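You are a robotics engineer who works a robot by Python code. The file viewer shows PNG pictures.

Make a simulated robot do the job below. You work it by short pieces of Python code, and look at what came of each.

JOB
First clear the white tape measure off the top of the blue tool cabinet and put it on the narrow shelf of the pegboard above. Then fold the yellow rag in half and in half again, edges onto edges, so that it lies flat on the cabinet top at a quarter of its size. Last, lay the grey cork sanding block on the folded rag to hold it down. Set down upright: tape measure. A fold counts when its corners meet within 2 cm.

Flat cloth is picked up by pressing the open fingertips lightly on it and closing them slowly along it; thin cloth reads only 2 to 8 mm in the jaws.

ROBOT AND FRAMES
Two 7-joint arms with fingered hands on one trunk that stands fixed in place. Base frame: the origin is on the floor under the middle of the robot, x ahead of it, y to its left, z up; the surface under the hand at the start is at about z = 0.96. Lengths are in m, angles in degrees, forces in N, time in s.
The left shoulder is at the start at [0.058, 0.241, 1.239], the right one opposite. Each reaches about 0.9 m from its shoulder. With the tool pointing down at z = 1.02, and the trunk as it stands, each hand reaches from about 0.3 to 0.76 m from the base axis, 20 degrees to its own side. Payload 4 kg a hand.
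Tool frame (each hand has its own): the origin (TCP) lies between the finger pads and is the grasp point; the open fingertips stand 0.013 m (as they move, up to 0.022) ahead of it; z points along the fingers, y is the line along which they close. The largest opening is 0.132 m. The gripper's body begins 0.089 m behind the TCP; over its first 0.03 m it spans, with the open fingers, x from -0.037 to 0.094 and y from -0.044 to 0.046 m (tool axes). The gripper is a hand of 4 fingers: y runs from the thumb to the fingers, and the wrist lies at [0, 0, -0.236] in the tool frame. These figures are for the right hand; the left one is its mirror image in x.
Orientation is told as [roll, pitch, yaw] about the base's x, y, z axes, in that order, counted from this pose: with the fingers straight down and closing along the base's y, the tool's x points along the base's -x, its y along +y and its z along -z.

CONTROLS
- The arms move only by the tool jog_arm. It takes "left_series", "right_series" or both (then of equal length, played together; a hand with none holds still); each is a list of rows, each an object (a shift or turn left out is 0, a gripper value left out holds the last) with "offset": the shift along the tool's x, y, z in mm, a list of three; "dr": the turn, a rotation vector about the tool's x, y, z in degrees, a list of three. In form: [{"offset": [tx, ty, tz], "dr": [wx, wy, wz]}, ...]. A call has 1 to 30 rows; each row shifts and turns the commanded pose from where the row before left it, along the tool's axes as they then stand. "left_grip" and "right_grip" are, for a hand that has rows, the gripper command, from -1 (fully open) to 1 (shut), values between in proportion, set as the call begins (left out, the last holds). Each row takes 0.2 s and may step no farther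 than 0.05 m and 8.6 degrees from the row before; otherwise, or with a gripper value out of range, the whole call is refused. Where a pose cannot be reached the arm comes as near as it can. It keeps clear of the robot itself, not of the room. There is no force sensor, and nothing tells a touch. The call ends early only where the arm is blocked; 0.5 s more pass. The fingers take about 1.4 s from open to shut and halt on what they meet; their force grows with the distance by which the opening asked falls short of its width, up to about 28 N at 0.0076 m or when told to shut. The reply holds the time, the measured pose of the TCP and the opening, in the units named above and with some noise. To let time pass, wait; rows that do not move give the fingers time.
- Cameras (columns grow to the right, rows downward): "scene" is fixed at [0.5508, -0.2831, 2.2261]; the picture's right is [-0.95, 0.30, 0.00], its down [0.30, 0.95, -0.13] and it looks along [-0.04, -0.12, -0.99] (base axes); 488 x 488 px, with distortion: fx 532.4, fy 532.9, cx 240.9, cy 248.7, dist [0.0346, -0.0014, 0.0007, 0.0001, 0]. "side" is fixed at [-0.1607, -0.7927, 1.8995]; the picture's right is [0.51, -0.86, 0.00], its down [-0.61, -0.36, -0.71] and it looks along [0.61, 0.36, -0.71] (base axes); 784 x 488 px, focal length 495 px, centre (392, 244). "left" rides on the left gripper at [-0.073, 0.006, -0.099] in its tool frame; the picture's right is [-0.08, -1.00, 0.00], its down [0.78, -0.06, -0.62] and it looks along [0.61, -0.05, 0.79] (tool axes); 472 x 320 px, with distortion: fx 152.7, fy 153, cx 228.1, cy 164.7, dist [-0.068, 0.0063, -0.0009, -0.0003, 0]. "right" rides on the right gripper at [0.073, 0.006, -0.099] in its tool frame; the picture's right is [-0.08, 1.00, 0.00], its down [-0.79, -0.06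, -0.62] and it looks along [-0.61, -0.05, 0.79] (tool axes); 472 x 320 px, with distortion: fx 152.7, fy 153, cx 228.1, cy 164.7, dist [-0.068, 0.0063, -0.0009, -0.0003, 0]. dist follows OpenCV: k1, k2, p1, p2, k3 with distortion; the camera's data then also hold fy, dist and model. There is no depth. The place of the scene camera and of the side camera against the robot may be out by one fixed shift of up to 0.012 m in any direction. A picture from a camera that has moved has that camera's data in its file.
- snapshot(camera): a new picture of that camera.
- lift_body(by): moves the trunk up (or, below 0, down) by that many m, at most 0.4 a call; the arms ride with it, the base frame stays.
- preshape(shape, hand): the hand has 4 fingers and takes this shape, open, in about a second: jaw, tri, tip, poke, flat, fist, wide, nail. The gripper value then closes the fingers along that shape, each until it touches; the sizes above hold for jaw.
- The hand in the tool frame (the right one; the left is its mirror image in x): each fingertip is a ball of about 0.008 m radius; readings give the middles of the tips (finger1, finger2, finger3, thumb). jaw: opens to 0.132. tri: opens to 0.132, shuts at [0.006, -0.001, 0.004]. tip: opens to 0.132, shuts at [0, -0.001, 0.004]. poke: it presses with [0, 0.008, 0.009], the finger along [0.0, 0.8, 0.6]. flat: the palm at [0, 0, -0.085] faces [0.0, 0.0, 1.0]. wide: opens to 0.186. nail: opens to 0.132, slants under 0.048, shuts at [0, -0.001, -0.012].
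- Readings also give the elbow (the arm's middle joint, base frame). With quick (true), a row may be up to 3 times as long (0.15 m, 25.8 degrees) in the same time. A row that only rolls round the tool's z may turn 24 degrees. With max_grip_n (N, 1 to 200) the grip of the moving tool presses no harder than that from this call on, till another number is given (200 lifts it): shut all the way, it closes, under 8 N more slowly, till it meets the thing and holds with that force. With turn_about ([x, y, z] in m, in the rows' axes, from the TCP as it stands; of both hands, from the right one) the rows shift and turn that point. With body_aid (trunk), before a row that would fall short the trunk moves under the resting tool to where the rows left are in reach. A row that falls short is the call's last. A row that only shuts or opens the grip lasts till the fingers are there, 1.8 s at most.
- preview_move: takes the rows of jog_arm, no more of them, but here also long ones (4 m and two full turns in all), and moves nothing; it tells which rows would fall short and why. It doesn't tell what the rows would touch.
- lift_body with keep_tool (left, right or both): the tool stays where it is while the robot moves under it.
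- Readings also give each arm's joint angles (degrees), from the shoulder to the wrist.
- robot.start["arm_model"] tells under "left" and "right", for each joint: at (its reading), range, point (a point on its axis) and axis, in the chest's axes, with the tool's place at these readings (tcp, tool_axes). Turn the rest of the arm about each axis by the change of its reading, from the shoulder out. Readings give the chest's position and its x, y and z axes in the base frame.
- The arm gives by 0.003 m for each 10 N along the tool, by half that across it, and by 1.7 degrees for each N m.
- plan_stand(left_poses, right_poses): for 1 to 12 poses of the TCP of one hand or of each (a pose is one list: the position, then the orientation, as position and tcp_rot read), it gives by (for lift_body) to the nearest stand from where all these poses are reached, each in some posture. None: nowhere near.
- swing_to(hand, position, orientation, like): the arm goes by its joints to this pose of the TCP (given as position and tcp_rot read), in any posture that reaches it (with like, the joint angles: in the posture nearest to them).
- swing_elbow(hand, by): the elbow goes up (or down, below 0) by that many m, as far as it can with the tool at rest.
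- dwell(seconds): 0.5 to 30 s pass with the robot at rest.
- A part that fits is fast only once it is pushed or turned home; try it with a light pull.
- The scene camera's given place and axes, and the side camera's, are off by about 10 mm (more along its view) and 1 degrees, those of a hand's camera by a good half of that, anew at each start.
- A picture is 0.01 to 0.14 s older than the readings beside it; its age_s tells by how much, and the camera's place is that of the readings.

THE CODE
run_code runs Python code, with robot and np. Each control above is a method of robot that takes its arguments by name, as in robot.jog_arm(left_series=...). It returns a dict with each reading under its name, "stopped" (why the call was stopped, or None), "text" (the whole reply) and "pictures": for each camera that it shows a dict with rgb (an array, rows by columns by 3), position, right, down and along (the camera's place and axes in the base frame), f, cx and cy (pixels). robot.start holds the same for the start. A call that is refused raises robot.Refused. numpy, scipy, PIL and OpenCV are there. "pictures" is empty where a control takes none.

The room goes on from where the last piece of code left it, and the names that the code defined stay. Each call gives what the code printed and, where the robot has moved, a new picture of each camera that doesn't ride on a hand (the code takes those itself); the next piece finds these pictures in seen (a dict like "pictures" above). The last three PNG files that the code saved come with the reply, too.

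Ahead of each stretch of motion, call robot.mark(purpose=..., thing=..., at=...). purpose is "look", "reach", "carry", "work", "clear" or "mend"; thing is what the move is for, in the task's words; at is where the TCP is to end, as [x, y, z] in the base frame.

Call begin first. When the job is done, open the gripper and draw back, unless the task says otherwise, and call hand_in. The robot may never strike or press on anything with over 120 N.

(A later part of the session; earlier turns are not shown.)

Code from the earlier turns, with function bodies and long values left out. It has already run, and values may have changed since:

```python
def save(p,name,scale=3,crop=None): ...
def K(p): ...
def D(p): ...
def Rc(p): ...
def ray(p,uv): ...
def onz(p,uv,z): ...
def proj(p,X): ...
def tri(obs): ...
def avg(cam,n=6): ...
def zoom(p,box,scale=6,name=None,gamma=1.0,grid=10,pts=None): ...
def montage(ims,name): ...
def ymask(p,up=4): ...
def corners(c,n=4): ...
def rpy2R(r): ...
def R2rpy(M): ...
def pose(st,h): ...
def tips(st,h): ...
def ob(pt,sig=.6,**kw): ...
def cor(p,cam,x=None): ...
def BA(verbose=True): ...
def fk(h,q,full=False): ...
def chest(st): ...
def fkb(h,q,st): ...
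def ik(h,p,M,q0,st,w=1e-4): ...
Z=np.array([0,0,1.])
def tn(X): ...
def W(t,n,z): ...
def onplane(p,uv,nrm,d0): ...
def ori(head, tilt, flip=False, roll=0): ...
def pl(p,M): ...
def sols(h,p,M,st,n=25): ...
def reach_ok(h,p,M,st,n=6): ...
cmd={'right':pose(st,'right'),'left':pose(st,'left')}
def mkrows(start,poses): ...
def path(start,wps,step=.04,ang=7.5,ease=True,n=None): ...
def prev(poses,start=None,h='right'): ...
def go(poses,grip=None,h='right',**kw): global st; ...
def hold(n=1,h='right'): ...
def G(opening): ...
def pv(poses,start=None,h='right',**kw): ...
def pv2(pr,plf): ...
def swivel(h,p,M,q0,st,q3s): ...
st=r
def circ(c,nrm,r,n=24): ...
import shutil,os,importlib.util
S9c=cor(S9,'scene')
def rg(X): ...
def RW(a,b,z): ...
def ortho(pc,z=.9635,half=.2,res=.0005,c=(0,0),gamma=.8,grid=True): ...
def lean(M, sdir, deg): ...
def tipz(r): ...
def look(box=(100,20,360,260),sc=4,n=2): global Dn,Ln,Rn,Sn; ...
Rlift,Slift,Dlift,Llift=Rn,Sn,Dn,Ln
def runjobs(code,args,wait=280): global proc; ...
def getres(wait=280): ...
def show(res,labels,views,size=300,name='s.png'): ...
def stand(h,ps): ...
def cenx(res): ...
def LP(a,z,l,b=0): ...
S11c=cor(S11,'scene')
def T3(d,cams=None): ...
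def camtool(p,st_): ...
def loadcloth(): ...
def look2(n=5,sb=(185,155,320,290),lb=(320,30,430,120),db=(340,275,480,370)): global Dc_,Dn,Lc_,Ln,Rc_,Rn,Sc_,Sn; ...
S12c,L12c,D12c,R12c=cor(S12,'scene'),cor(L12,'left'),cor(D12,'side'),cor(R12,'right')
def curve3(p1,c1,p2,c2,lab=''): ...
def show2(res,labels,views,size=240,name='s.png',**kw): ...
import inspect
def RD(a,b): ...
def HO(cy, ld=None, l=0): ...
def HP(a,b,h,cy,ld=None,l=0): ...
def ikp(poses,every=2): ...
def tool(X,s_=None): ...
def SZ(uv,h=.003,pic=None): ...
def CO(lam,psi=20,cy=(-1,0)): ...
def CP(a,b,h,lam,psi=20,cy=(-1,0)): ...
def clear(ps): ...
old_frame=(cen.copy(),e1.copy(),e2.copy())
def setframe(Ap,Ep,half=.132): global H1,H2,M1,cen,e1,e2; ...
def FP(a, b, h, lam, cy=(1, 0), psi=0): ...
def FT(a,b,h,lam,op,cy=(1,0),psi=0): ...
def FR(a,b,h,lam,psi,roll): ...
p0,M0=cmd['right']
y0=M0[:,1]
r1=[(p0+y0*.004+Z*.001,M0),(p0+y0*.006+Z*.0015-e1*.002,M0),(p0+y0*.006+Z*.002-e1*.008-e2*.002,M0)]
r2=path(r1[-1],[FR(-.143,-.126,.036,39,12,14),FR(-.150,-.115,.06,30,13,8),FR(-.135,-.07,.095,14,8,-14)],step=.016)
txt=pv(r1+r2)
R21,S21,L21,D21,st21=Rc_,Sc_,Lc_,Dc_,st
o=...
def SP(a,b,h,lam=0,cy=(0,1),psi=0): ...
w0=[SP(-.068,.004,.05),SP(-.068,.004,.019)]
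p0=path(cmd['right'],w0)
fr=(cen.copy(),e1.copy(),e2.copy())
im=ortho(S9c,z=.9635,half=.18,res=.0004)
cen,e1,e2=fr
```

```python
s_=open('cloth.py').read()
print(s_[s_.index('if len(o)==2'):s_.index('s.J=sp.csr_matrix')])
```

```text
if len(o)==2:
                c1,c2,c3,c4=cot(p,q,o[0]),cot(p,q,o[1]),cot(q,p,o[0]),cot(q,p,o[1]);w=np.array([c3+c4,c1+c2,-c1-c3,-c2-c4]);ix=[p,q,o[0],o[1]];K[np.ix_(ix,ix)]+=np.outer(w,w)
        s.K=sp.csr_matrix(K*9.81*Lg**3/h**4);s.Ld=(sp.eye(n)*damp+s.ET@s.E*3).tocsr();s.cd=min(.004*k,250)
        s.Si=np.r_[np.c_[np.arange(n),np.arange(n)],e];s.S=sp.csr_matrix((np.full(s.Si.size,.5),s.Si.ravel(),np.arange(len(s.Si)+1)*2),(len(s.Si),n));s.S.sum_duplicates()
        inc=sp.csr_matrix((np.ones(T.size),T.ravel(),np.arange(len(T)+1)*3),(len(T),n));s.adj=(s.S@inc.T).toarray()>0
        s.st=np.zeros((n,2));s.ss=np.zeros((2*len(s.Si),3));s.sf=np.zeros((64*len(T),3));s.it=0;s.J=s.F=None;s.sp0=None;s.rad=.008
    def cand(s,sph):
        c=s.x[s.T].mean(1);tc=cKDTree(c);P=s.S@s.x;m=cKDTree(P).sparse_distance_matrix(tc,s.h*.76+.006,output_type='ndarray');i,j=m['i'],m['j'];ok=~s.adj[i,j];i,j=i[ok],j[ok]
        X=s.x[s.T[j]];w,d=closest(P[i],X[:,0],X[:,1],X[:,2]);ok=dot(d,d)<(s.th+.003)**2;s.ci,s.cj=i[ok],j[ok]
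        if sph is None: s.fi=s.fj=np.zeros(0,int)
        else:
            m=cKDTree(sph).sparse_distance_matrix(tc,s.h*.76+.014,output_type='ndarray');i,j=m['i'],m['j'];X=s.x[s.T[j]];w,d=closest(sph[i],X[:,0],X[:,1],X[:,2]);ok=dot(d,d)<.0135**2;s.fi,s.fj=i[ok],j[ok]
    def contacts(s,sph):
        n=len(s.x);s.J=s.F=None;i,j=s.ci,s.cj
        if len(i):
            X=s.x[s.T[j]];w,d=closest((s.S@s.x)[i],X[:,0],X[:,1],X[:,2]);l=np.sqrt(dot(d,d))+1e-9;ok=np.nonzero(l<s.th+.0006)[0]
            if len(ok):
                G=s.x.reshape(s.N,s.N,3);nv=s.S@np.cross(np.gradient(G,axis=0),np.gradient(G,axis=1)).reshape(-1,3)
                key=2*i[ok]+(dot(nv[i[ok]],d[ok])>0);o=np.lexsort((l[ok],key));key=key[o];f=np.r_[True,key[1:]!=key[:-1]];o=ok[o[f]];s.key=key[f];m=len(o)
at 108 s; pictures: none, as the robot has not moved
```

```python
code='''
def folded(kw):
    cl=Cloth(**kw);u=cl.uv[:,0];r=.005;c=np.pi*r/2
    x=np.where(np.abs(u)>c,-(np.abs(u)-c)-r,-r+r*np.cos(u/r));z=np.where(np.abs(u)>c,r+np.sign(u)*r,r+r*np.sin(u/r))
    cl.x[:,0]=x;cl.x[:,2]=z+.002;cl.run(.5);return cl
def job(a):
    kw,g0,gc=a;t=time.time();cl=folded(kw);out=[];snap=lambda:out.append((cl.x.copy(),h.sph(h.p,h.R,h.g,h.ex)))
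    ac=(cl.x[:,0].min()+cl.x[:,0].max())/2
    h=Hand(cl,(ac,.004,.024),HR(90),g0);snap();h.move([((ac,.004,.0145),None)],.2);h.move([],.8,g=.036);h.move([((ac,.004,.0165),None)],.25,g=gc,ex=.003);snap()
    h.move([((ac,.004,.07),None)],.5);snap()
    h.move([((ac,.02,.13),HR(90,5,270)),((ac,.045,.152),HR(90,15,270))],.8);h.move([],.5);snap()
    h.move([((ac,.02,.125),HR(90,27,270)),((ac,-.025,.09),HR(90,35,270))],.9);snap()
    h.move([((ac,-.065,.055),HR(90,40,270)),((ac,-.095,.028),HR(90,42,270))],.9);snap()
    h.move([((ac,-.093,.033),None)],.3,g=.046,ex=0);h.move([((ac,-.125,.038),None),((ac,-.14,.07),None)],.5);cl.run(.4);snap()
    return dict(T=cl.T,out=out,t=time.time()-t,I=cl.I)
'''
args=[(dict(N=19,Lg=.012,k=1e6),.077,.029),(dict(N=19,Lg=.017,k=1e6),.077,.029)]
res=runjobs(code,args,280)
def show3(res,c=(-.066,0),views=('obl','front','side'),names=('a.png','b.png','c.png')):
    cm=loadcloth()
    for r,nm in zip(res,names):
        rows=[[cm.draw(x-(np.array([0,0,.06]) if v!='top' else 0),r['T'],v,260,.15,pts=s-(np.array([0,0,.06]) if v!='top' else 0),txt=str(i),c=c) for i,(x,s) in enumerate(r['out'])] for v in ('top',)+tuple(views)]
        cm.sheet(rows,nm);I=r['I'];N=len(I);x=r['out'][-1][0]
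        print('t',round(r['t']),'loop h',r['out'][0][0][:,2].max().round(4),'final max h',x[:,2].max().round(4))
        for n_,k in dict(A=I[0,0],B=I[-1,0],C=I[-1,-1],E=I[0,-1],F1=I[N//2,0],F2=I[N//2,-1]).items(): print('  ',n_,x[k].round(4))
if res: show3(res)
```

```text
took 31 
t 30 loop h 0.0099 final max h 0.0257
   A [-0.1312 -0.1333  0.002 ]
   B [-0.1603 -0.0769  0.002 ]
   C [-0.1409  0.1017  0.002 ]
   E [-0.1285  0.1332  0.002 ]
   F1 [-0.0383 -0.1278  0.0131]
   F2 [-0.0145  0.1289  0.0183]
t 29 loop h 0.0099 final max h 0.0477
   A [-0.1308 -0.1335  0.002 ]
   B [-0.1582 -0.0751  0.002 ]
   C [-0.1485  0.1002  0.002 ]
   E [-0.1289  0.1331  0.002 ]
   F1 [-0.0367 -0.1276  0.015 ]
   F2 [-0.0216  0.129   0.0168]
at 108 s; pictures: a.png, b.png
```

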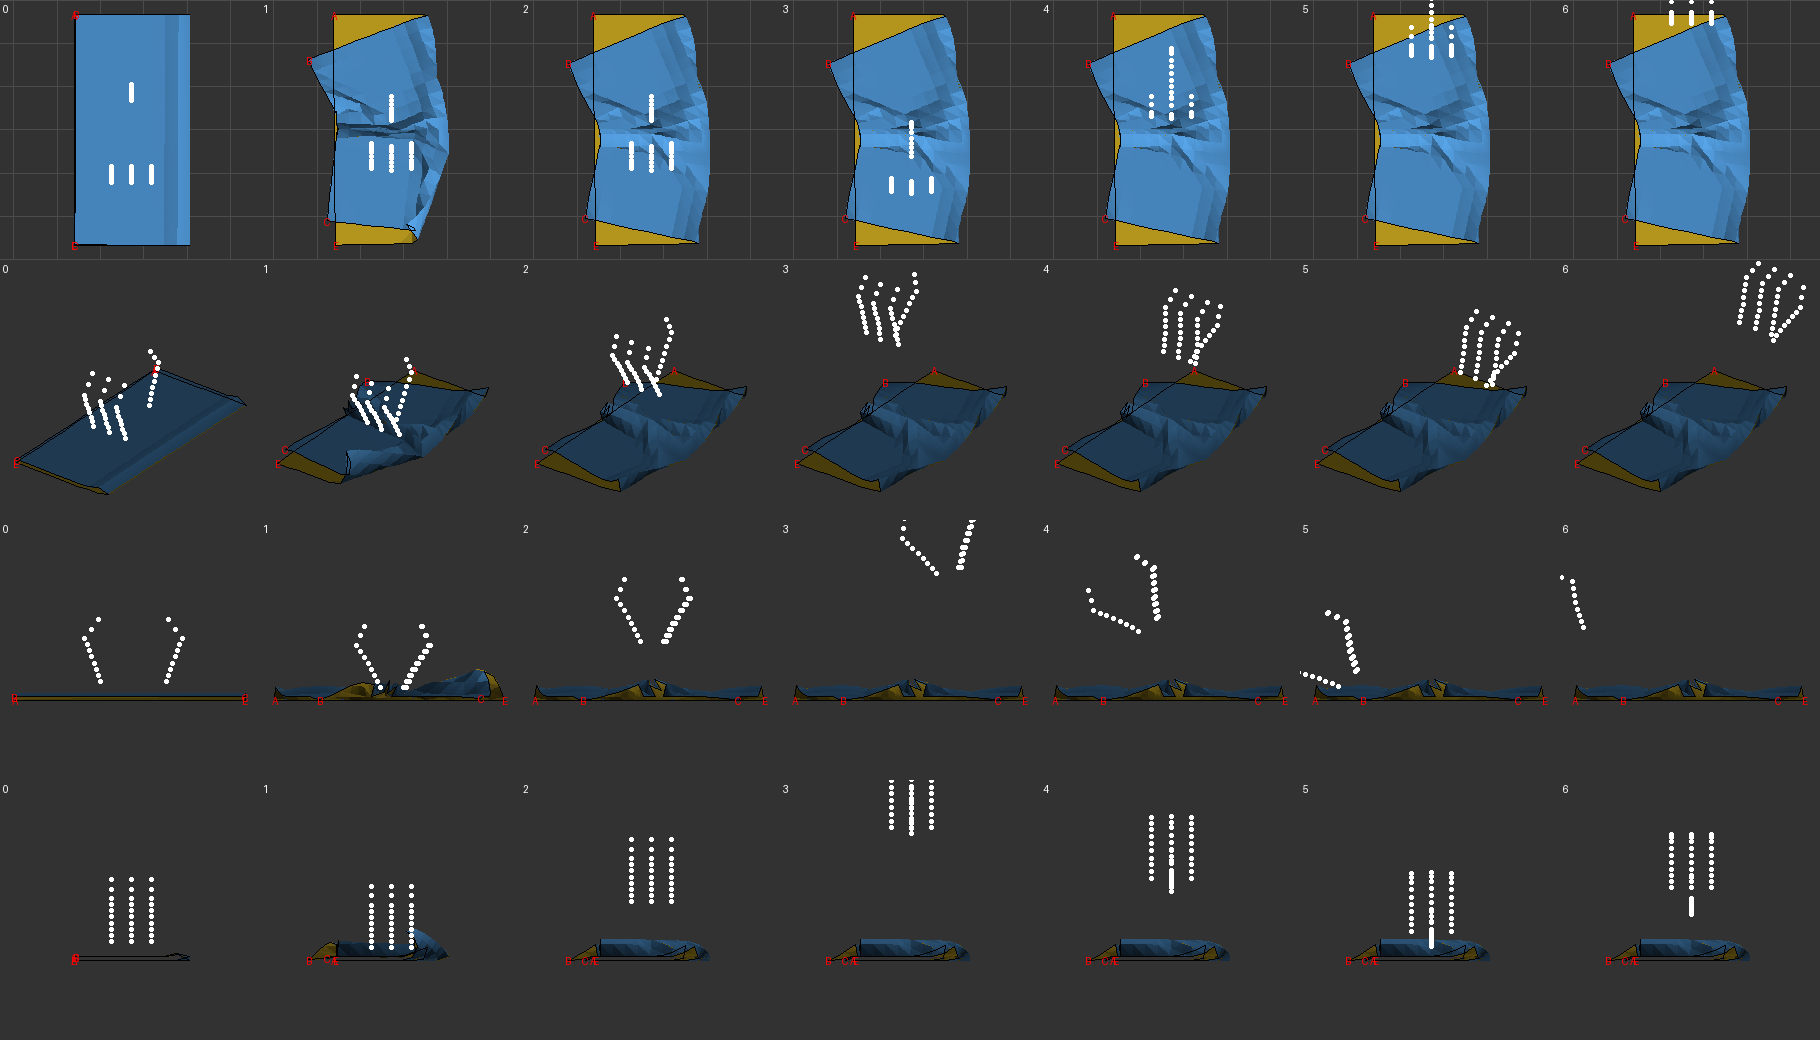

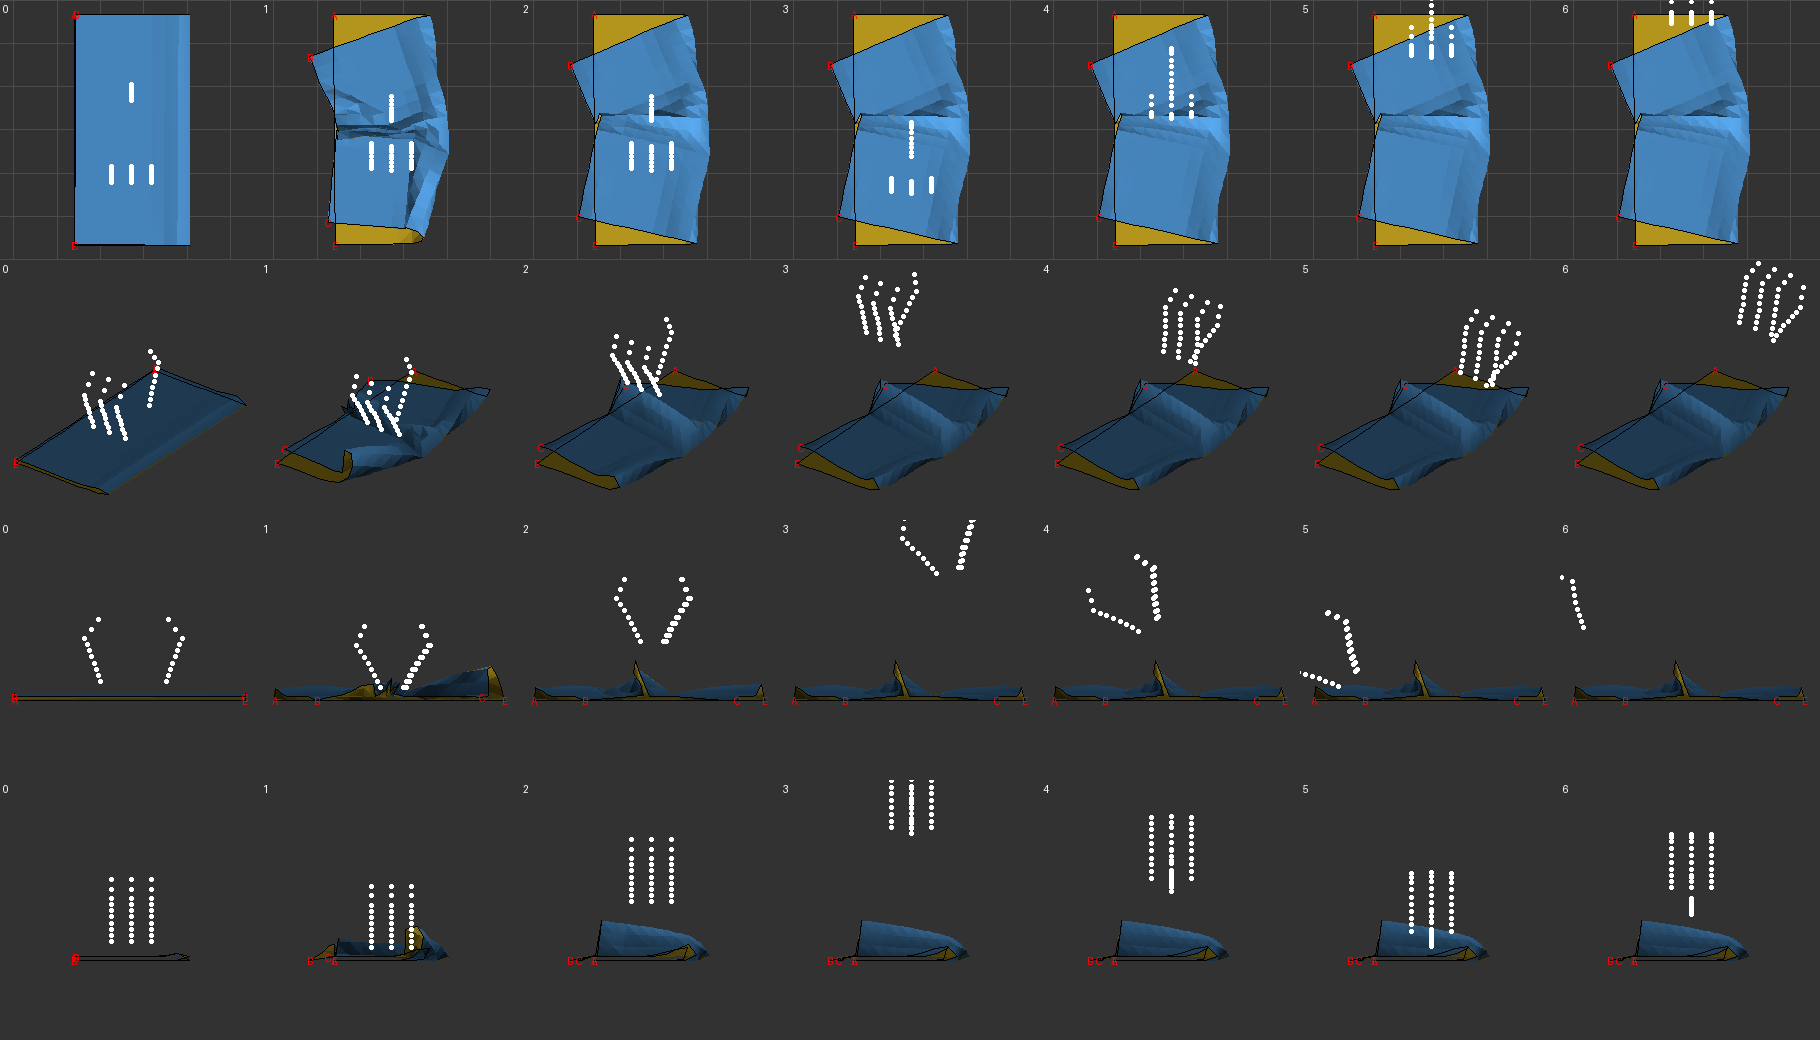

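```python
code='''
def job(kw):
    t=time.time();cl,out=replay(kw);return dict(T=cl.T,out=out,t=time.time()-t,I=cl.I,kw=kw)
'''
args=[dict(N=24,Lg=Lg,k=1e6,muc=mc) for Lg in(.009,.013,.018) for mc in(.3,.9)]
res=runjobs(code,args,290)
def showrep(res,nm='a.png'):
    cm=loadcloth();rows=[]
    for r in res:
        I=r['I'];rows.append([cm.draw(x,r['T'],'top',230,.18,txt=str(list(r['kw'].values())) if i==0 else '') for i,x in enumerate(r['out'])]+[cm.draw(r['out'][i],r['T'],'obl',230,.18) for i in(1,3)])
        print(r['kw'],round(r['t']))
        for x in r['out']: print('   ',[x[k].round(3).tolist() for k in(I[0,0],I[-1,0],I[-1,-1],I[0,-1])])
    cm.sheet(rows,nm)
if res: showrep(res)
```

```text
took 58 
{'N': 24, 'Lg': 0.009, 'k': 1000000.0, 'muc': 0.3} 14
    [[-0.134, -0.133, 0.002], [0.124, -0.13, 0.002], [0.129, 0.129, 0.002], [-0.133, 0.133, 0.002]]
    [[-0.126, -0.133, 0.002], [0.14, -0.134, 0.002], [0.141, 0.132, 0.002], [-0.125, 0.133, 0.002]]
    [[-0.126, -0.133, 0.002], [0.14, -0.134, 0.002], [0.141, 0.132, 0.002], [-0.125, 0.133, 0.002]]
    [[-0.126, -0.133, 0.002], [0.14, -0.134, 0.002], [0.141, 0.132, 0.002], [-0.125, 0.133, 0.002]]
{'N': 24, 'Lg': 0.009, 'k': 1000000.0, 'muc': 0.9} 17
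    [[-0.134, -0.133, 0.002], [0.124, -0.13, 0.002], [0.129, 0.129, 0.002], [-0.133, 0.133, 0.002]]
    [[-0.126, -0.133, 0.002], [0.14, -0.133, 0.002], [0.137, 0.108, 0.002], [-0.125, 0.133, 0.002]]
    [[-0.126, -0.133, 0.002], [0.14, -0.133, 0.002], [0.137, 0.108, 0.002], [-0.125, 0.133, 0.002]]
    [[-0.126, -0.133, 0.002], [0.14, -0.133, 0.002], [0.137, 0.108, 0.002], [-0.125, 0.133, 0.002]]
{'N': 24, 'Lg': 0.013, 'k': 1000000.0, 'muc': 0.3} 14
    [[-0.137, -0.133, 0.002], [0.129, -0.128, 0.002], [0.129, 0.13, 0.002], [-0.137, 0.133, 0.002]]
    [[-0.14, -0.134, 0.002], [0.126, -0.131, 0.002], [0.123, 0.135, 0.002], [-0.143, 0.132, 0.002]]
    [[-0.14, -0.134, 0.002], [0.126, -0.131, 0.002], [0.123, 0.135, 0.002], [-0.143, 0.132, 0.002]]
    [[-0.14, -0.134, 0.002], [0.126, -0.131, 0.002], [0.123, 0.135, 0.002], [-0.143, 0.132, 0.002]]
{'N': 24, 'Lg': 0.013, 'k': 1000000.0, 'muc': 0.9} 14
    [[-0.137, -0.133, 0.002], [0.129, -0.128, 0.002], [0.129, 0.13, 0.002], [-0.137, 0.133, 0.002]]
    [[-0.143, -0.134, 0.002], [0.123, -0.132, 0.002], [0.121, 0.134, 0.002], [-0.145, 0.132, 0.002]]
    [[-0.143, -0.134, 0.002], [0.123, -0.132, 0.002], [0.121, 0.134, 0.002], [-0.145, 0.132, 0.002]]
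    [[-0.143, -0.134, 0.002], [0.123, -0.132, 0.002], [0.121, 0.134, 0.002], [-0.145, 0.132, 0.002]]
{'N': 24, 'Lg': 0.018, 'k': 1000000.0, 'muc': 0.3} 26
    [[-0.132, -0.133, 0.002], [0.134, -0.127, 0.002], [0.133, 0.128, 0.002], [-0.132, 0.133, 0.002]]
    [[-0.121, -0.133, 0.002], [0.033, -0.123, 0.031], [0.107, 0.062, 0.002], [-0.122, 0.134, 0.002]]
    [[-0.121, -0.133, 0.002], [-0.096, -0.117, 0.014], [-0.018, 0.12, 0.01], [-0.124, 0.133, 0.002]]
    [[-0.121, -0.133, 0.002], [-0.008, -0.135, 0.011], [0.004, 0.129, 0.01], [-0.124, 0.133, 0.002]]
{'N': 24, 'Lg': 0.018, 'k': 1000000.0, 'muc': 0.9} 26
    [[-0.132, -0.133, 0.002], [0.134, -0.127, 0.002], [0.133, 0.128, 0.002], [-0.132, 0.133, 0.002]]
    [[-0.12, -0.133, 0.002], [0.111, -0.074, 0.004], [0.107, 0.054, 0.002], [-0.124, 0.134, 0.002]]
    [[-0.12, -0.133, 0.002], [-0.02, -0.13, 0.01], [-0.011, 0.127, 0.01], [-0.126, 0.133, 0.002]]
    [[-0.118, -0.133, 0.002], [-0.015, -0.134, 0.01], [0.002, 0.131, 0.01], [-0.124, 0.133, 0.002]]
at 108 s; pictures: a.png
```

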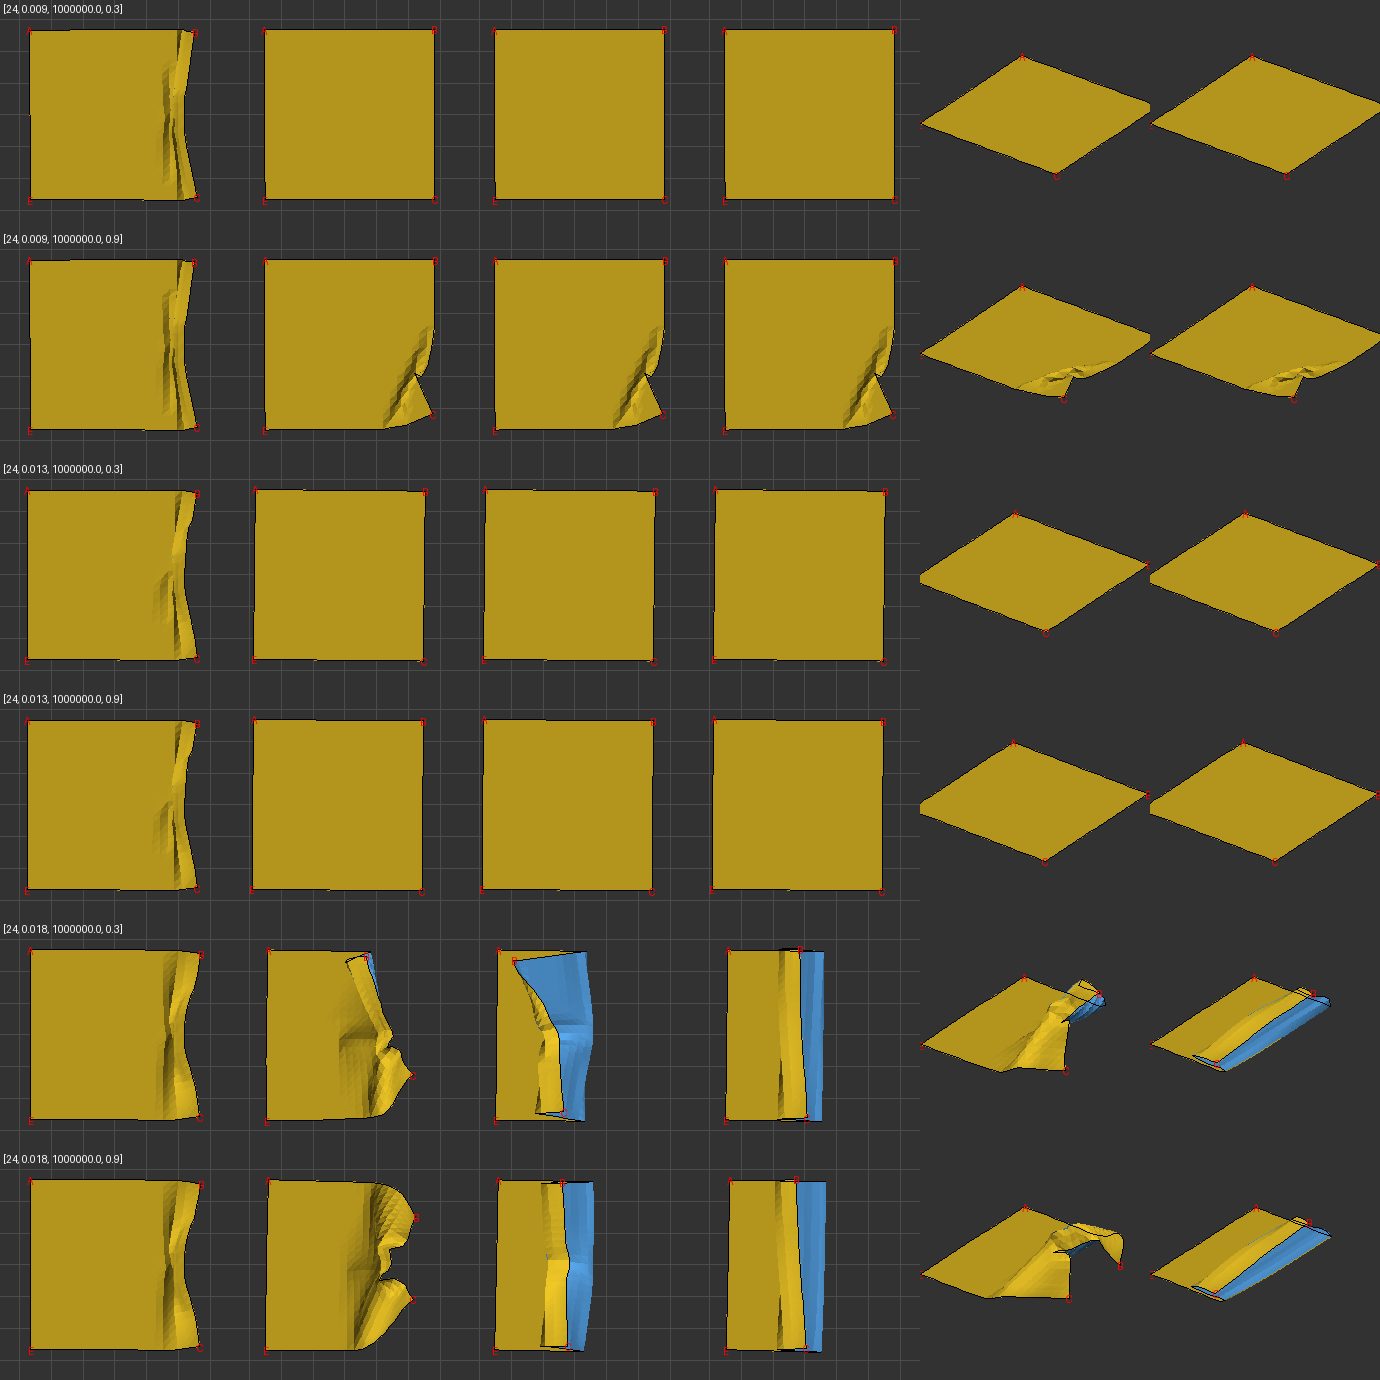

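```python
s2_=open('cloth.py').read()
if 'class Sheet' not in s2_:
    s2_=s2_.replace("f[:,2]-=9.81\n","f[:,2]-=9.81\n        if hasattr(s,'extra'): f+=s.extra(x,v,sph,vs)\n")
    s2_+='''
class Sheet(Cloth):
    def __init__(s,N=25,Lg=.013,k=1e6,ks=1e5,**kw):
        Cloth.__init__(s,N=N,Lg=Lg,k=k,diag='alt',**kw);n=N*N;I=s.I;h=s.h
        keep=s.l0<h*1.1;s.E=s.E[keep];s.ET=s.E.T.tocsr();s.l0=s.l0[keep]
        def D(p,q): m=p.size;return sp.csr_matrix((np.tile([-1.,1],m),np.c_[p.ravel(),q.ravel()].ravel(),np.arange(m+1)*2),(m,n))
        s.G=sp.vstack([D(I[:-1,:-1],I[1:,1:]),D(I[1:,:-1],I[:-1,1:])]).tocsr();s.GT=s.G.T.tocsr();s.ks=ks;s.m=(N-1)**2
        d1=sp.diags([-1,1],[0,1],(N-1,N));d2=sp.diags([1,-2,1],[0,1,2],(N-2,N));e=sp.eye(N);A,B,C=sp.kron(d2,e),sp.kron(e,d2),sp.kron(d1,d1)
        s.K=sp.csr_matrix((A.T@A+B.T@B+2*C.T@C)*9.81*Lg**3/h**4);s.pins=None
    def extra(s,x,v,sph,vs):
        d=s.G@x;l=np.sqrt(dot(d,d));d/=l[:,None];r=dot(d,s.G@v);m=s.m;t=s.ks*(l[:m]-l[m:])+60*(r[:m]-r[m:]);f=-(s.GT@(d*np.r_[t,-t][:,None]))
        if s.pins is not None and sph is not None:
            P,Wt,off=s.pins;e=Wt@sph+off-P@x;f+=P.T@(2e6*e+400*(Wt@vs-P@v))
        return f
    def mat(s,u,v):
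        g=(np.array([u,v])+s.L/2)/s.h;g=np.clip(g,0,s.N-1-1e-6);i,j=g.astype(int);a,b=g-[i,j];w=np.zeros(s.N**2);I=s.I
        w[[I[i,j],I[i+1,j],I[i,j+1],I[i+1,j+1]]]=(1-a)*(1-b),a*(1-b),(1-a)*b,a*b;return w
    def near(s,p,mask=None):
        T=s.T if mask is None else s.T[mask[s.T].all(1)];X=s.x[T];w,d=closest(np.tile(p,(len(T),1)),X[:,0],X[:,1],X[:,2]);k=dot(d,d).argmin();r=np.zeros(s.N**2);r[T[k]]=w[k];return r,np.linalg.norm(d[k])
    def pin_tips(s,h,items):
        # items: (digit index, mask): the cloth under that tip rides with it
        sph=h.sph(h.p,h.R,h.g,h.ex);P=[];Wt=[]
        for k,mask in items:
            r,d=s.near(sph[10*k],mask);w=np.zeros(len(sph));w[10*k]=1;P.append(r);Wt.append(w)
        P=sp.csr_matrix(np.array(P));Wt=np.array(Wt);s.pins=(P,Wt,P@s.x-Wt@sph)
    def pin_hand(s,h,rows):
        sph=h.sph(h.p,h.R,h.g,h.ex);P=sp.csr_matrix(np.array(rows));X=P@s.x;ix=[0,10,3,13,26,36]
        Wt=np.zeros((len(X),len(sph)));Wt[:,ix]=np.c_[X,np.ones(len(X))]@np.linalg.pinv(np.c_[sph[ix],np.ones(len(ix))]);s.pins=(P,Wt,np.zeros((len(X),3)))
def replay2(kw):
    cl=Sheet(**kw);cl.x[:,0]-=.004;out=[];snap=lambda:out.append(cl.x.copy())
    h=Hand(cl,(.090,0,.0125),HR(0),.066);h.move([((.090,0,.0112),None)],.1);cl.pin_tips(h,[(k,None) for k in range(4)]);h.move([],.7,g=.028);snap()
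    sph=h.sph(h.p,h.R,h.g,h.ex);rows=[cl.near(sph[0]+[.009,0,.001])[0],cl.near(sph[10]+[-.009,0,.001])[0]];cl.pin_hand(h,rows)
    h.move([((.0905,0,.0125),None)],.15,ex=.004)
    h.move(X([(.089,.033,4),(.077,.060,19),(.058,.082,35)]),1.1,ex=.007);h.move([],.3);snap()
    h.move(X([(.04,.086,48),(.012,.081,58),(-.018,.065,60),(-.044,.043,60)]),1.5,ex=.009);h.move([],.3);snap()
    h.move(X([(-.031,.040,48),(-.019,.032,36)]),.6);cl.pins=None;h.move(X([(-.02,.043,36)]),.4,g=.061,ex=0);h.move(X([(-.045,.09,33)]),.3);cl.run(.3);snap()
    return cl,out
'''
    open('cloth.py','w').write(s2_)
code='''
def job(kw):
    t=time.time();cl,out=replay2(kw);return dict(T=cl.T,out=out,t=time.time()-t,I=cl.I,kw=kw)
'''
args=[dict(N=25,Lg=Lg,ks=ks,muc=.6) for Lg in(.009,.013,.018) for ks in(1e4,1e5)]
res=runjobs(code,args,290)
if res: showrep(res)
fr=(cen.copy(),e1.copy(),e2.copy());cen,e1,e2=old_frame
montage([ortho(cor(Slift,'scene'),z=.97,half=.18,res=.0008),ortho(S11c,z=.97,half=.18,res=.0008),ortho(S12c,z=.97,half=.18,res=.0008)],'b.png');cen,e1,e2=fr
```

```text
took 101 
{'N': 25, 'Lg': 0.009, 'ks': 10000.0, 'muc': 0.6} 31
    [[-0.136, -0.132, 0.002], [0.13, -0.129, 0.002], [0.13, 0.129, 0.002], [-0.136, 0.132, 0.002]]
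    [[-0.123, -0.133, 0.002], [0.129, -0.071, 0.002], [0.128, 0.068, 0.002], [-0.122, 0.133, 0.002]]
    [[-0.123, -0.133, 0.002], [0.081, -0.026, 0.002], [0.073, 0.031, 0.002], [-0.122, 0.133, 0.002]]
    [[-0.123, -0.133, 0.002], [0.096, -0.042, 0.002], [0.088, 0.048, 0.002], [-0.122, 0.133, 0.002]]
{'N': 25, 'Lg': 0.009, 'ks': 100000.0, 'muc': 0.6} 36
    [[-0.123, -0.133, 0.002], [0.122, -0.131, 0.002], [0.122, 0.131, 0.002], [-0.123, 0.133, 0.002]]
    [[-0.109, -0.134, 0.002], [0.133, -0.057, 0.002], [0.133, 0.058, 0.002], [-0.109, 0.134, 0.002]]
    [[-0.112, -0.134, 0.002], [0.07, -0.053, 0.002], [0.071, 0.047, 0.002], [-0.111, 0.134, 0.002]]
    [[-0.112, -0.133, 0.002], [0.075, -0.07, 0.002], [0.079, 0.069, 0.002], [-0.11, 0.133, 0.002]]
{'N': 25, 'Lg': 0.013, 'ks': 10000.0, 'muc': 0.6} 29
    [[-0.137, -0.132, 0.002], [0.13, -0.129, 0.002], [0.13, 0.129, 0.002], [-0.137, 0.132, 0.002]]
    [[-0.126, -0.133, 0.002], [0.129, -0.074, 0.002], [0.129, 0.075, 0.002], [-0.126, 0.133, 0.002]]
    [[-0.127, -0.133, 0.002], [0.084, -0.033, 0.002], [0.078, 0.033, 0.002], [-0.126, 0.133, 0.002]]
    [[-0.128, -0.133, 0.002], [0.088, -0.039, 0.002], [0.082, 0.036, 0.002], [-0.126, 0.133, 0.002]]
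{'N': 25, 'Lg': 0.013, 'ks': 100000.0, 'muc': 0.6} 29
    [[-0.123, -0.133, 0.002], [0.142, -0.118, 0.002], [0.142, 0.118, 0.002], [-0.123, 0.133, 0.002]]
    [[-0.118, -0.133, 0.002], [0.13, -0.062, 0.002], [0.13, 0.061, 0.002], [-0.118, 0.133, 0.002]]
    [[-0.118, -0.133, 0.002], [0.078, -0.021, 0.002], [0.078, 0.022, 0.002], [-0.118, 0.133, 0.002]]
    [[-0.118, -0.133, 0.002], [0.091, -0.042, 0.002], [0.071, 0.092, 0.002], [-0.118, 0.133, 0.002]]
{'N': 25, 'Lg': 0.018, 'ks': 10000.0, 'muc': 0.6} 27
    [[-0.137, -0.132, 0.002], [0.13, -0.129, 0.002], [0.13, 0.129, 0.002], [-0.137, 0.132, 0.002]]
    [[-0.128, -0.133, 0.002], [0.127, -0.077, 0.002], [0.127, 0.076, 0.002], [-0.128, 0.133, 0.002]]
    [[-0.128, -0.133, 0.002], [0.077, -0.045, 0.002], [0.07, 0.046, 0.002], [-0.129, 0.133, 0.002]]
    [[-0.128, -0.133, 0.002], [0.09, -0.042, 0.002], [0.073, 0.101, 0.002], [-0.129, 0.133, 0.002]]
{'N': 25, 'Lg': 0.018, 'ks': 100000.0, 'muc': 0.6} 35
    [[-0.125, -0.133, 0.002], [0.142, -0.125, 0.002], [0.142, 0.125, 0.002], [-0.125, 0.133, 0.002]]
    [[-0.119, -0.133, 0.002], [0.113, -0.046, 0.002], [0.113, 0.046, 0.002], [-0.119, 0.133, 0.002]]
    [[-0.12, -0.133, 0.002], [-0.019, -0.128, 0.01], [-0.018, 0.128, 0.01], [-0.12, 0.133, 0.002]]
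    [[-0.12, -0.133, 0.002], [-0.01, -0.133, 0.01], [-0.009, 0.133, 0.01], [-0.12, 0.133, 0.002]]
at 108 s; pictures: a.png, b.png
```

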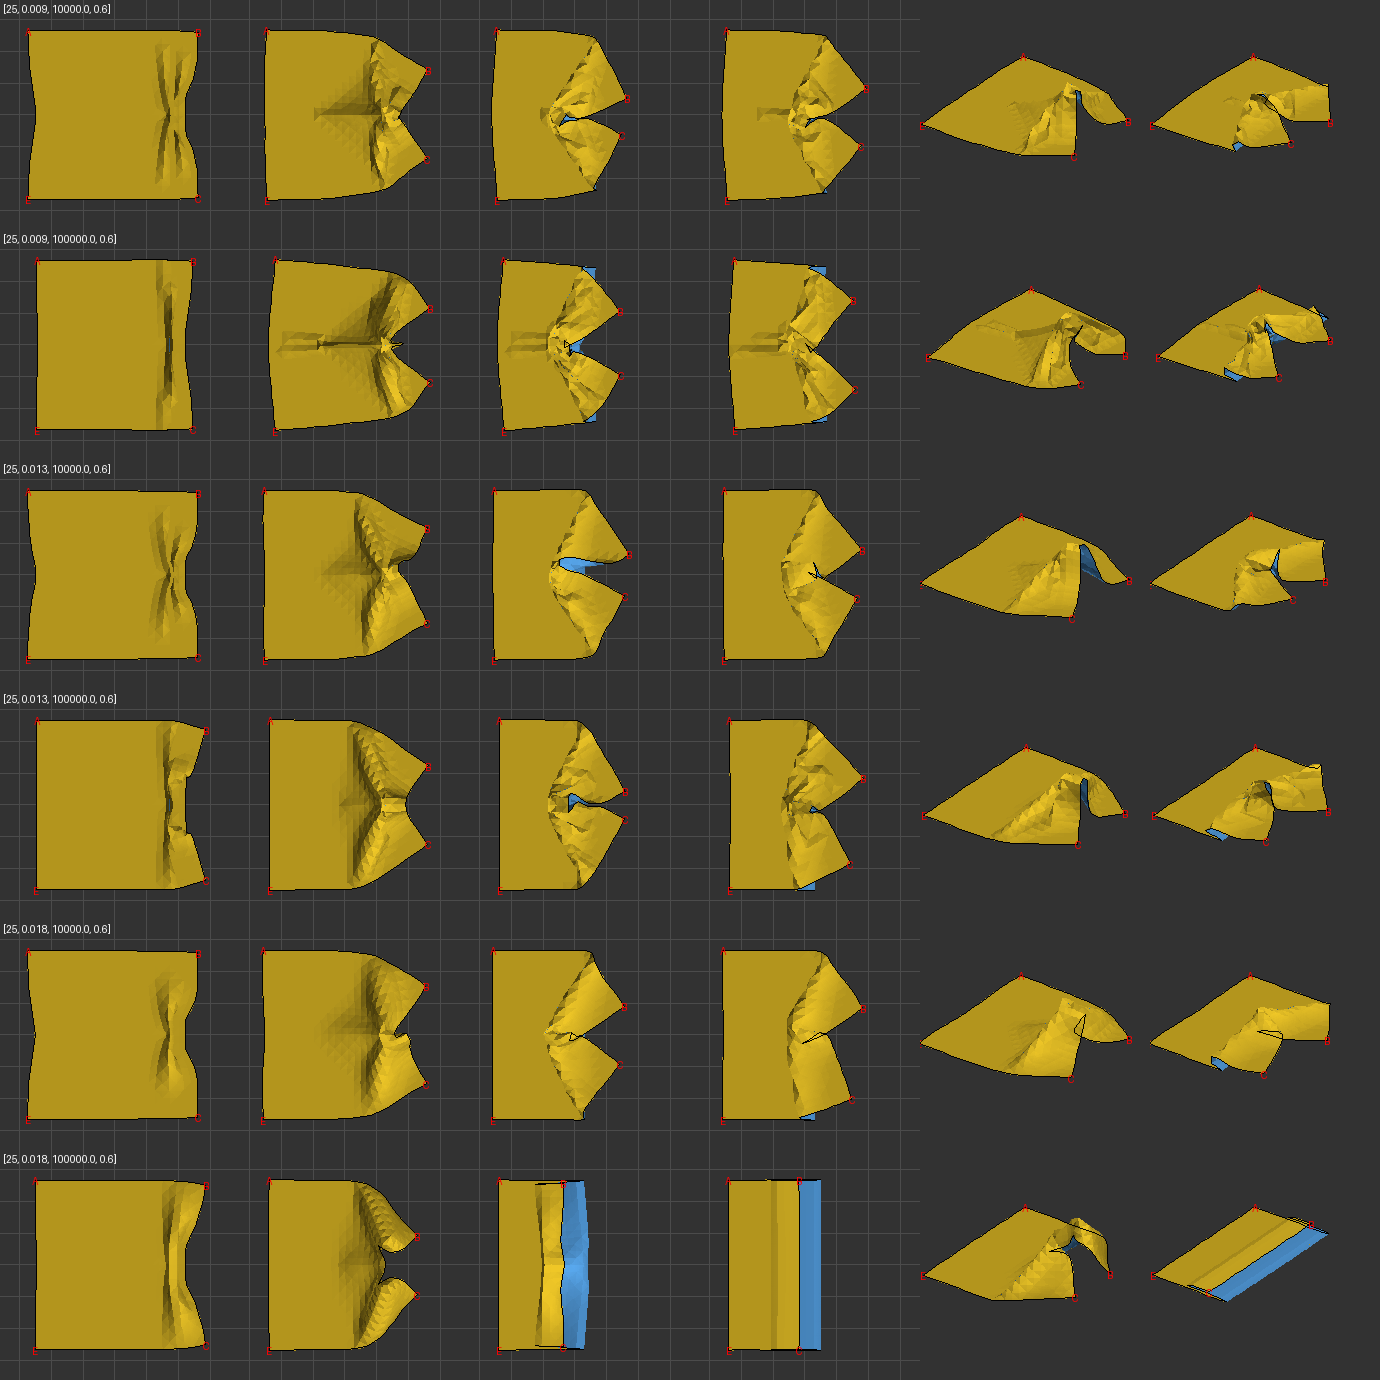

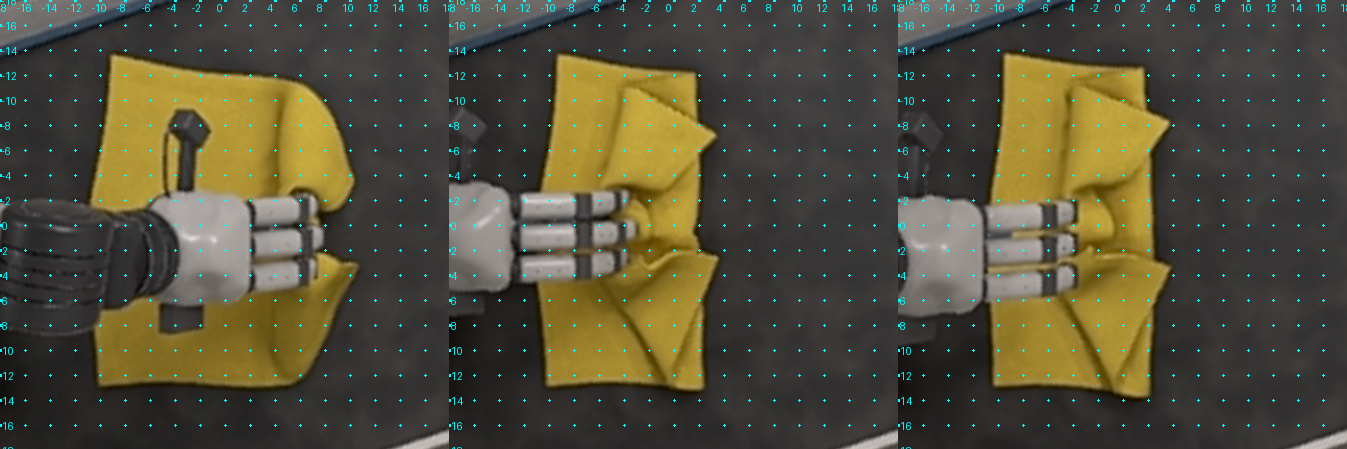

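```python
args=[dict(N=25,Lg=Lg,ks=1.5e5,muc=mc,mut=mt) for Lg,mc,mt in((.016,.25,.25),(.016,1.,.25),(.02,1.,.25),(.02,.25,.25),(.018,1.,1.),(.018,1.5,.15))]
res=runjobs(code,args,290)
if res: showrep(res)
```

```text
took 99 
{'N': 25, 'Lg': 0.016, 'ks': 150000.0, 'muc': 0.25, 'mut': 0.25} 33
    [[-0.122, -0.133, 0.002], [0.143, -0.124, 0.002], [0.143, 0.124, 0.002], [-0.122, 0.133, 0.002]]
    [[-0.122, -0.133, 0.002], [0.117, -0.055, 0.002], [0.118, 0.057, 0.002], [-0.122, 0.133, 0.002]]
    [[-0.122, -0.133, 0.002], [0.048, -0.05, 0.002], [-0.016, 0.127, 0.01], [-0.123, 0.133, 0.002]]
    [[-0.122, -0.133, 0.002], [-0.012, -0.133, 0.01], [-0.012, 0.133, 0.01], [-0.123, 0.133, 0.002]]
{'N': 25, 'Lg': 0.016, 'ks': 150000.0, 'muc': 1.0, 'mut': 0.25} 31
    [[-0.122, -0.133, 0.002], [0.143, -0.124, 0.002], [0.143, 0.124, 0.002], [-0.122, 0.133, 0.002]]
    [[-0.122, -0.133, 0.002], [0.116, -0.055, 0.002], [0.116, 0.055, 0.002], [-0.122, 0.133, 0.002]]
    [[-0.122, -0.133, 0.002], [0.049, -0.041, 0.002], [0.049, 0.041, 0.002], [-0.122, 0.133, 0.002]]
    [[-0.119, -0.133, 0.002], [0.064, -0.068, 0.002], [0.064, 0.068, 0.002], [-0.119, 0.133, 0.002]]
{'N': 25, 'Lg': 0.02, 'ks': 150000.0, 'muc': 1.0, 'mut': 0.25} 33
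    [[-0.123, -0.133, 0.002], [0.143, -0.124, 0.002], [0.143, 0.124, 0.002], [-0.123, 0.133, 0.002]]
    [[-0.117, -0.133, 0.002], [0.112, -0.049, 0.002], [0.112, 0.048, 0.002], [-0.117, 0.133, 0.002]]
    [[-0.119, -0.133, 0.002], [-0.017, -0.128, 0.01], [-0.017, 0.128, 0.01], [-0.119, 0.133, 0.002]]
    [[-0.117, -0.133, 0.002], [-0.008, -0.133, 0.01], [-0.008, 0.133, 0.01], [-0.118, 0.133, 0.002]]
{'N': 25, 'Lg': 0.02, 'ks': 150000.0, 'muc': 0.25, 'mut': 0.25} 33
    [[-0.123, -0.133, 0.002], [0.143, -0.124, 0.002], [0.143, 0.124, 0.002], [-0.123, 0.133, 0.002]]
    [[-0.118, -0.133, 0.002], [0.112, -0.049, 0.002], [0.112, 0.049, 0.002], [-0.118, 0.133, 0.002]]
    [[-0.118, -0.133, 0.002], [-0.024, -0.129, 0.01], [-0.024, 0.129, 0.01], [-0.118, 0.133, 0.002]]
    [[-0.118, -0.133, 0.002], [-0.008, -0.133, 0.01], [-0.008, 0.133, 0.01], [-0.118, 0.133, 0.002]]
{'N': 25, 'Lg': 0.018, 'ks': 150000.0, 'muc': 1.0, 'mut': 1.0} 34
    [[-0.13, -0.132, 0.002], [0.136, -0.128, 0.002], [0.136, 0.128, 0.002], [-0.13, 0.132, 0.002]]
    [[-0.126, -0.133, 0.002], [0.111, -0.05, 0.002], [0.111, 0.05, 0.002], [-0.126, 0.133, 0.002]]
    [[-0.126, -0.133, 0.002], [0.016, -0.105, 0.008], [0.017, 0.104, 0.008], [-0.126, 0.133, 0.002]]
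    [[-0.126, -0.133, 0.002], [0.006, -0.133, 0.01], [0.006, 0.133, 0.01], [-0.126, 0.133, 0.002]]
{'N': 25, 'Lg': 0.018, 'ks': 150000.0, 'muc': 1.5, 'mut': 0.15} 32
    [[-0.122, -0.133, 0.002], [0.144, -0.123, 0.002], [0.144, 0.123, 0.002], [-0.122, 0.133, 0.002]]
    [[-0.124, -0.133, 0.002], [0.118, -0.061, 0.002], [0.118, 0.061, 0.002], [-0.124, 0.133, 0.002]]
    [[-0.125, -0.133, 0.002], [0.03, -0.09, 0.002], [0.03, 0.09, 0.002], [-0.125, 0.133, 0.002]]
    [[-0.114, -0.133, 0.002], [-0.025, -0.133, 0.01], [-0.025, 0.133, 0.01], [-0.114, 0.133, 0.002]]
at 108 s; pictures: a.png
```

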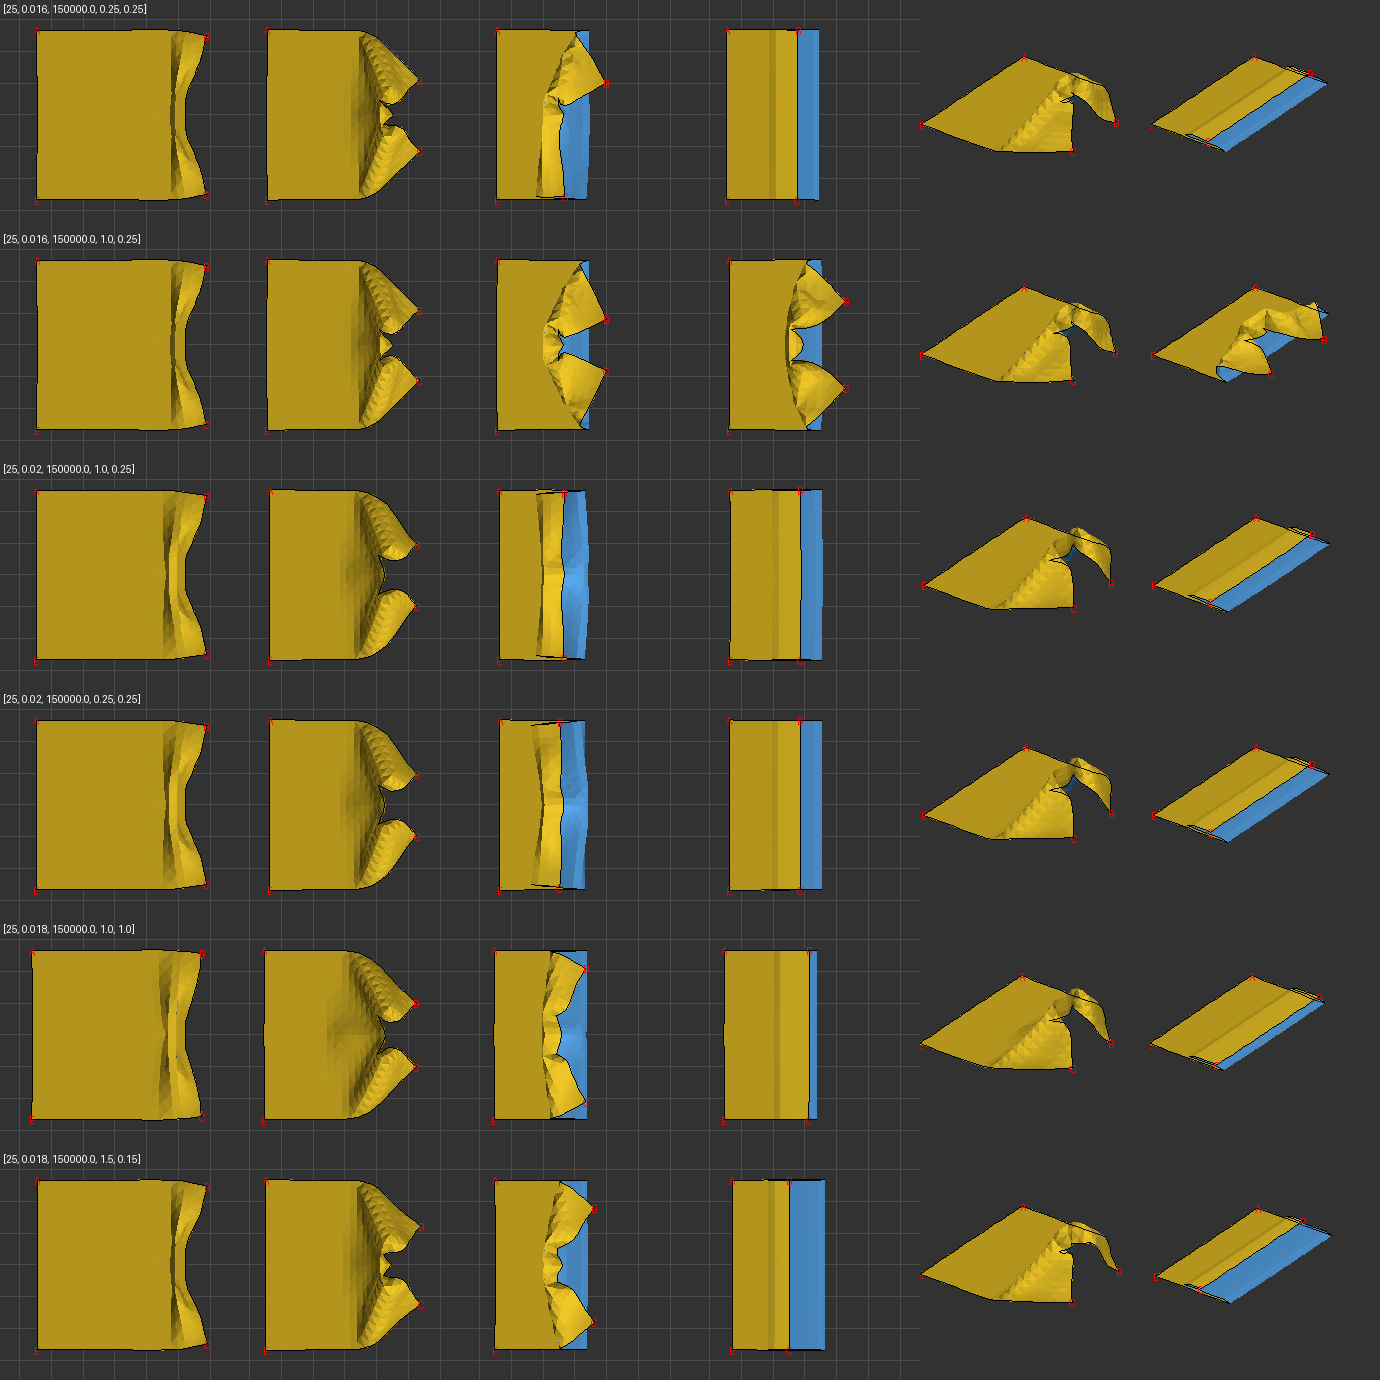

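```python
base2='''
def folded(kw):
    cl=Sheet(**kw);u=cl.uv[:,0];r=.005;c=np.pi*r/2
    x=np.where(np.abs(u)>c,-(np.abs(u)-c)-r,-r+r*np.cos(u/r));z=np.where(np.abs(u)>c,r+np.sign(u)*r,r+r*np.sin(u/r))
    cl.x[:,0]=x;cl.x[:,2]=z+.002;cl.run(.5);cl.top=cl.uv[:,0]>.01;cl.bot=cl.uv[:,0]<-.01;return cl
def clamp(cl,h):
    sph=h.sph(h.p,h.R,h.g,h.ex);y=h.R.apply([0,1,0]);rows=[]
    for k,sg in((0,1),(10,-1)):
        for m,d in((cl.top,.010),(cl.bot,.014)): rows.append(cl.near(sph[k]+y*sg*d+[0,0,.001],m)[0])
    cl.pin_hand(h,rows)
def midpinch(cl,snap,H,g0=.077,bc=.004,da=0):
    ac=(cl.x[:,0].min()+cl.x[:,0].max())/2+da
    h=Hand(cl,(ac,bc,.024),HR(90),g0);H.append(h);snap();h.move([((ac,bc,.0152),None)],.2);cl.pin_tips(h,[(k,m) for k in range(4) for m in(cl.top,cl.bot)])
    h.move([],.8,g=.035);clamp(cl,h);h.move([((ac,bc,.0175),None)],.2,ex=.003);snap();return h,ac
'''
code=base2+'''
def job(a):
    kw,mode=a;t=time.time();cl=folded(kw);out=[];H=[];snap=lambda:out.append((cl.x.copy(),H[0].sph(H[0].p,H[0].R,H[0].g,H[0].ex)))
    if mode=='mid':
        h,ac=midpinch(cl,snap,H)
        h.move([((ac,.004,.07),None)],.5);snap()
        h.move([((ac,.02,.13),HR(90,5,270)),((ac,.045,.152),HR(90,15,270))],.8);h.move([],.5);snap()
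        h.move([((ac,.02,.125),HR(90,27,270)),((ac,-.025,.09),HR(90,35,270))],.9);snap()
        h.move([((ac,-.065,.055),HR(90,40,270)),((ac,-.095,.028),HR(90,42,270))],.9);snap()
        cl.pins=None;h.move([((ac,-.093,.033),None)],.3,g=.05,ex=0);h.move([((ac,-.125,.038),None),((ac,-.14,.07),None)],.5);cl.run(.4);snap()
    else:
        h,ac=midpinch(cl,snap,H,.062,.099)
        h.move([((ac,.088,.055),HR(90,5,270)),((ac,.06,.09),HR(90,15,270))],.7);snap()
        h.move([((ac,.01,.108),HR(90,28,270)),((ac,-.035,.098),HR(90,38,270))],.8);snap()
        h.move([((ac,-.07,.072),HR(90,45,270))],.5);snap()
        h.move([((ac,-.088,.036),HR(90,50,270))],.5);snap()
        cl.pins=None;h.move([((ac,-.088,.040),None)],.3,g=.05,ex=0);h.move([((ac,-.135,.040),None),((ac,-.15,.07),None)],.6);cl.run(.4);snap()
    return dict(T=cl.T,out=out,t=time.time()-t,I=cl.I)
'''
kw=dict(N=24,Lg=.016,ks=1.5e5,muc=1.,mut=.25)
res=runjobs(code,[(kw,'mid'),(kw,'end')],290)
if res: show3(res,views=('obl','front'))
```

```text
took 54 
t 53 loop h 0.0134 final max h 0.0432
   A [-0.1272  0.0149  0.002 ]
   B [-0.1345 -0.0056  0.002 ]
   C [-0.1269  0.031   0.0045]
   E [-0.1169  0.0365  0.002 ]
   F1 [-0.1088 -0.0325  0.0019]
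   F2 [-0.0039  0.0298  0.0069]
t 48 loop h 0.0134 final max h 0.061
   A [-0.146  -0.1097  0.002 ]
   B [-0.1458 -0.1097  0.006 ]
   C [-0.1273 -0.0711  0.0248]
   E [-0.1252 -0.053   0.018 ]
   F1 [-0.0209 -0.128   0.0134]
   F2 [-0.0459 -0.1086  0.0608]
at 108 s; pictures: a.png, b.png
```

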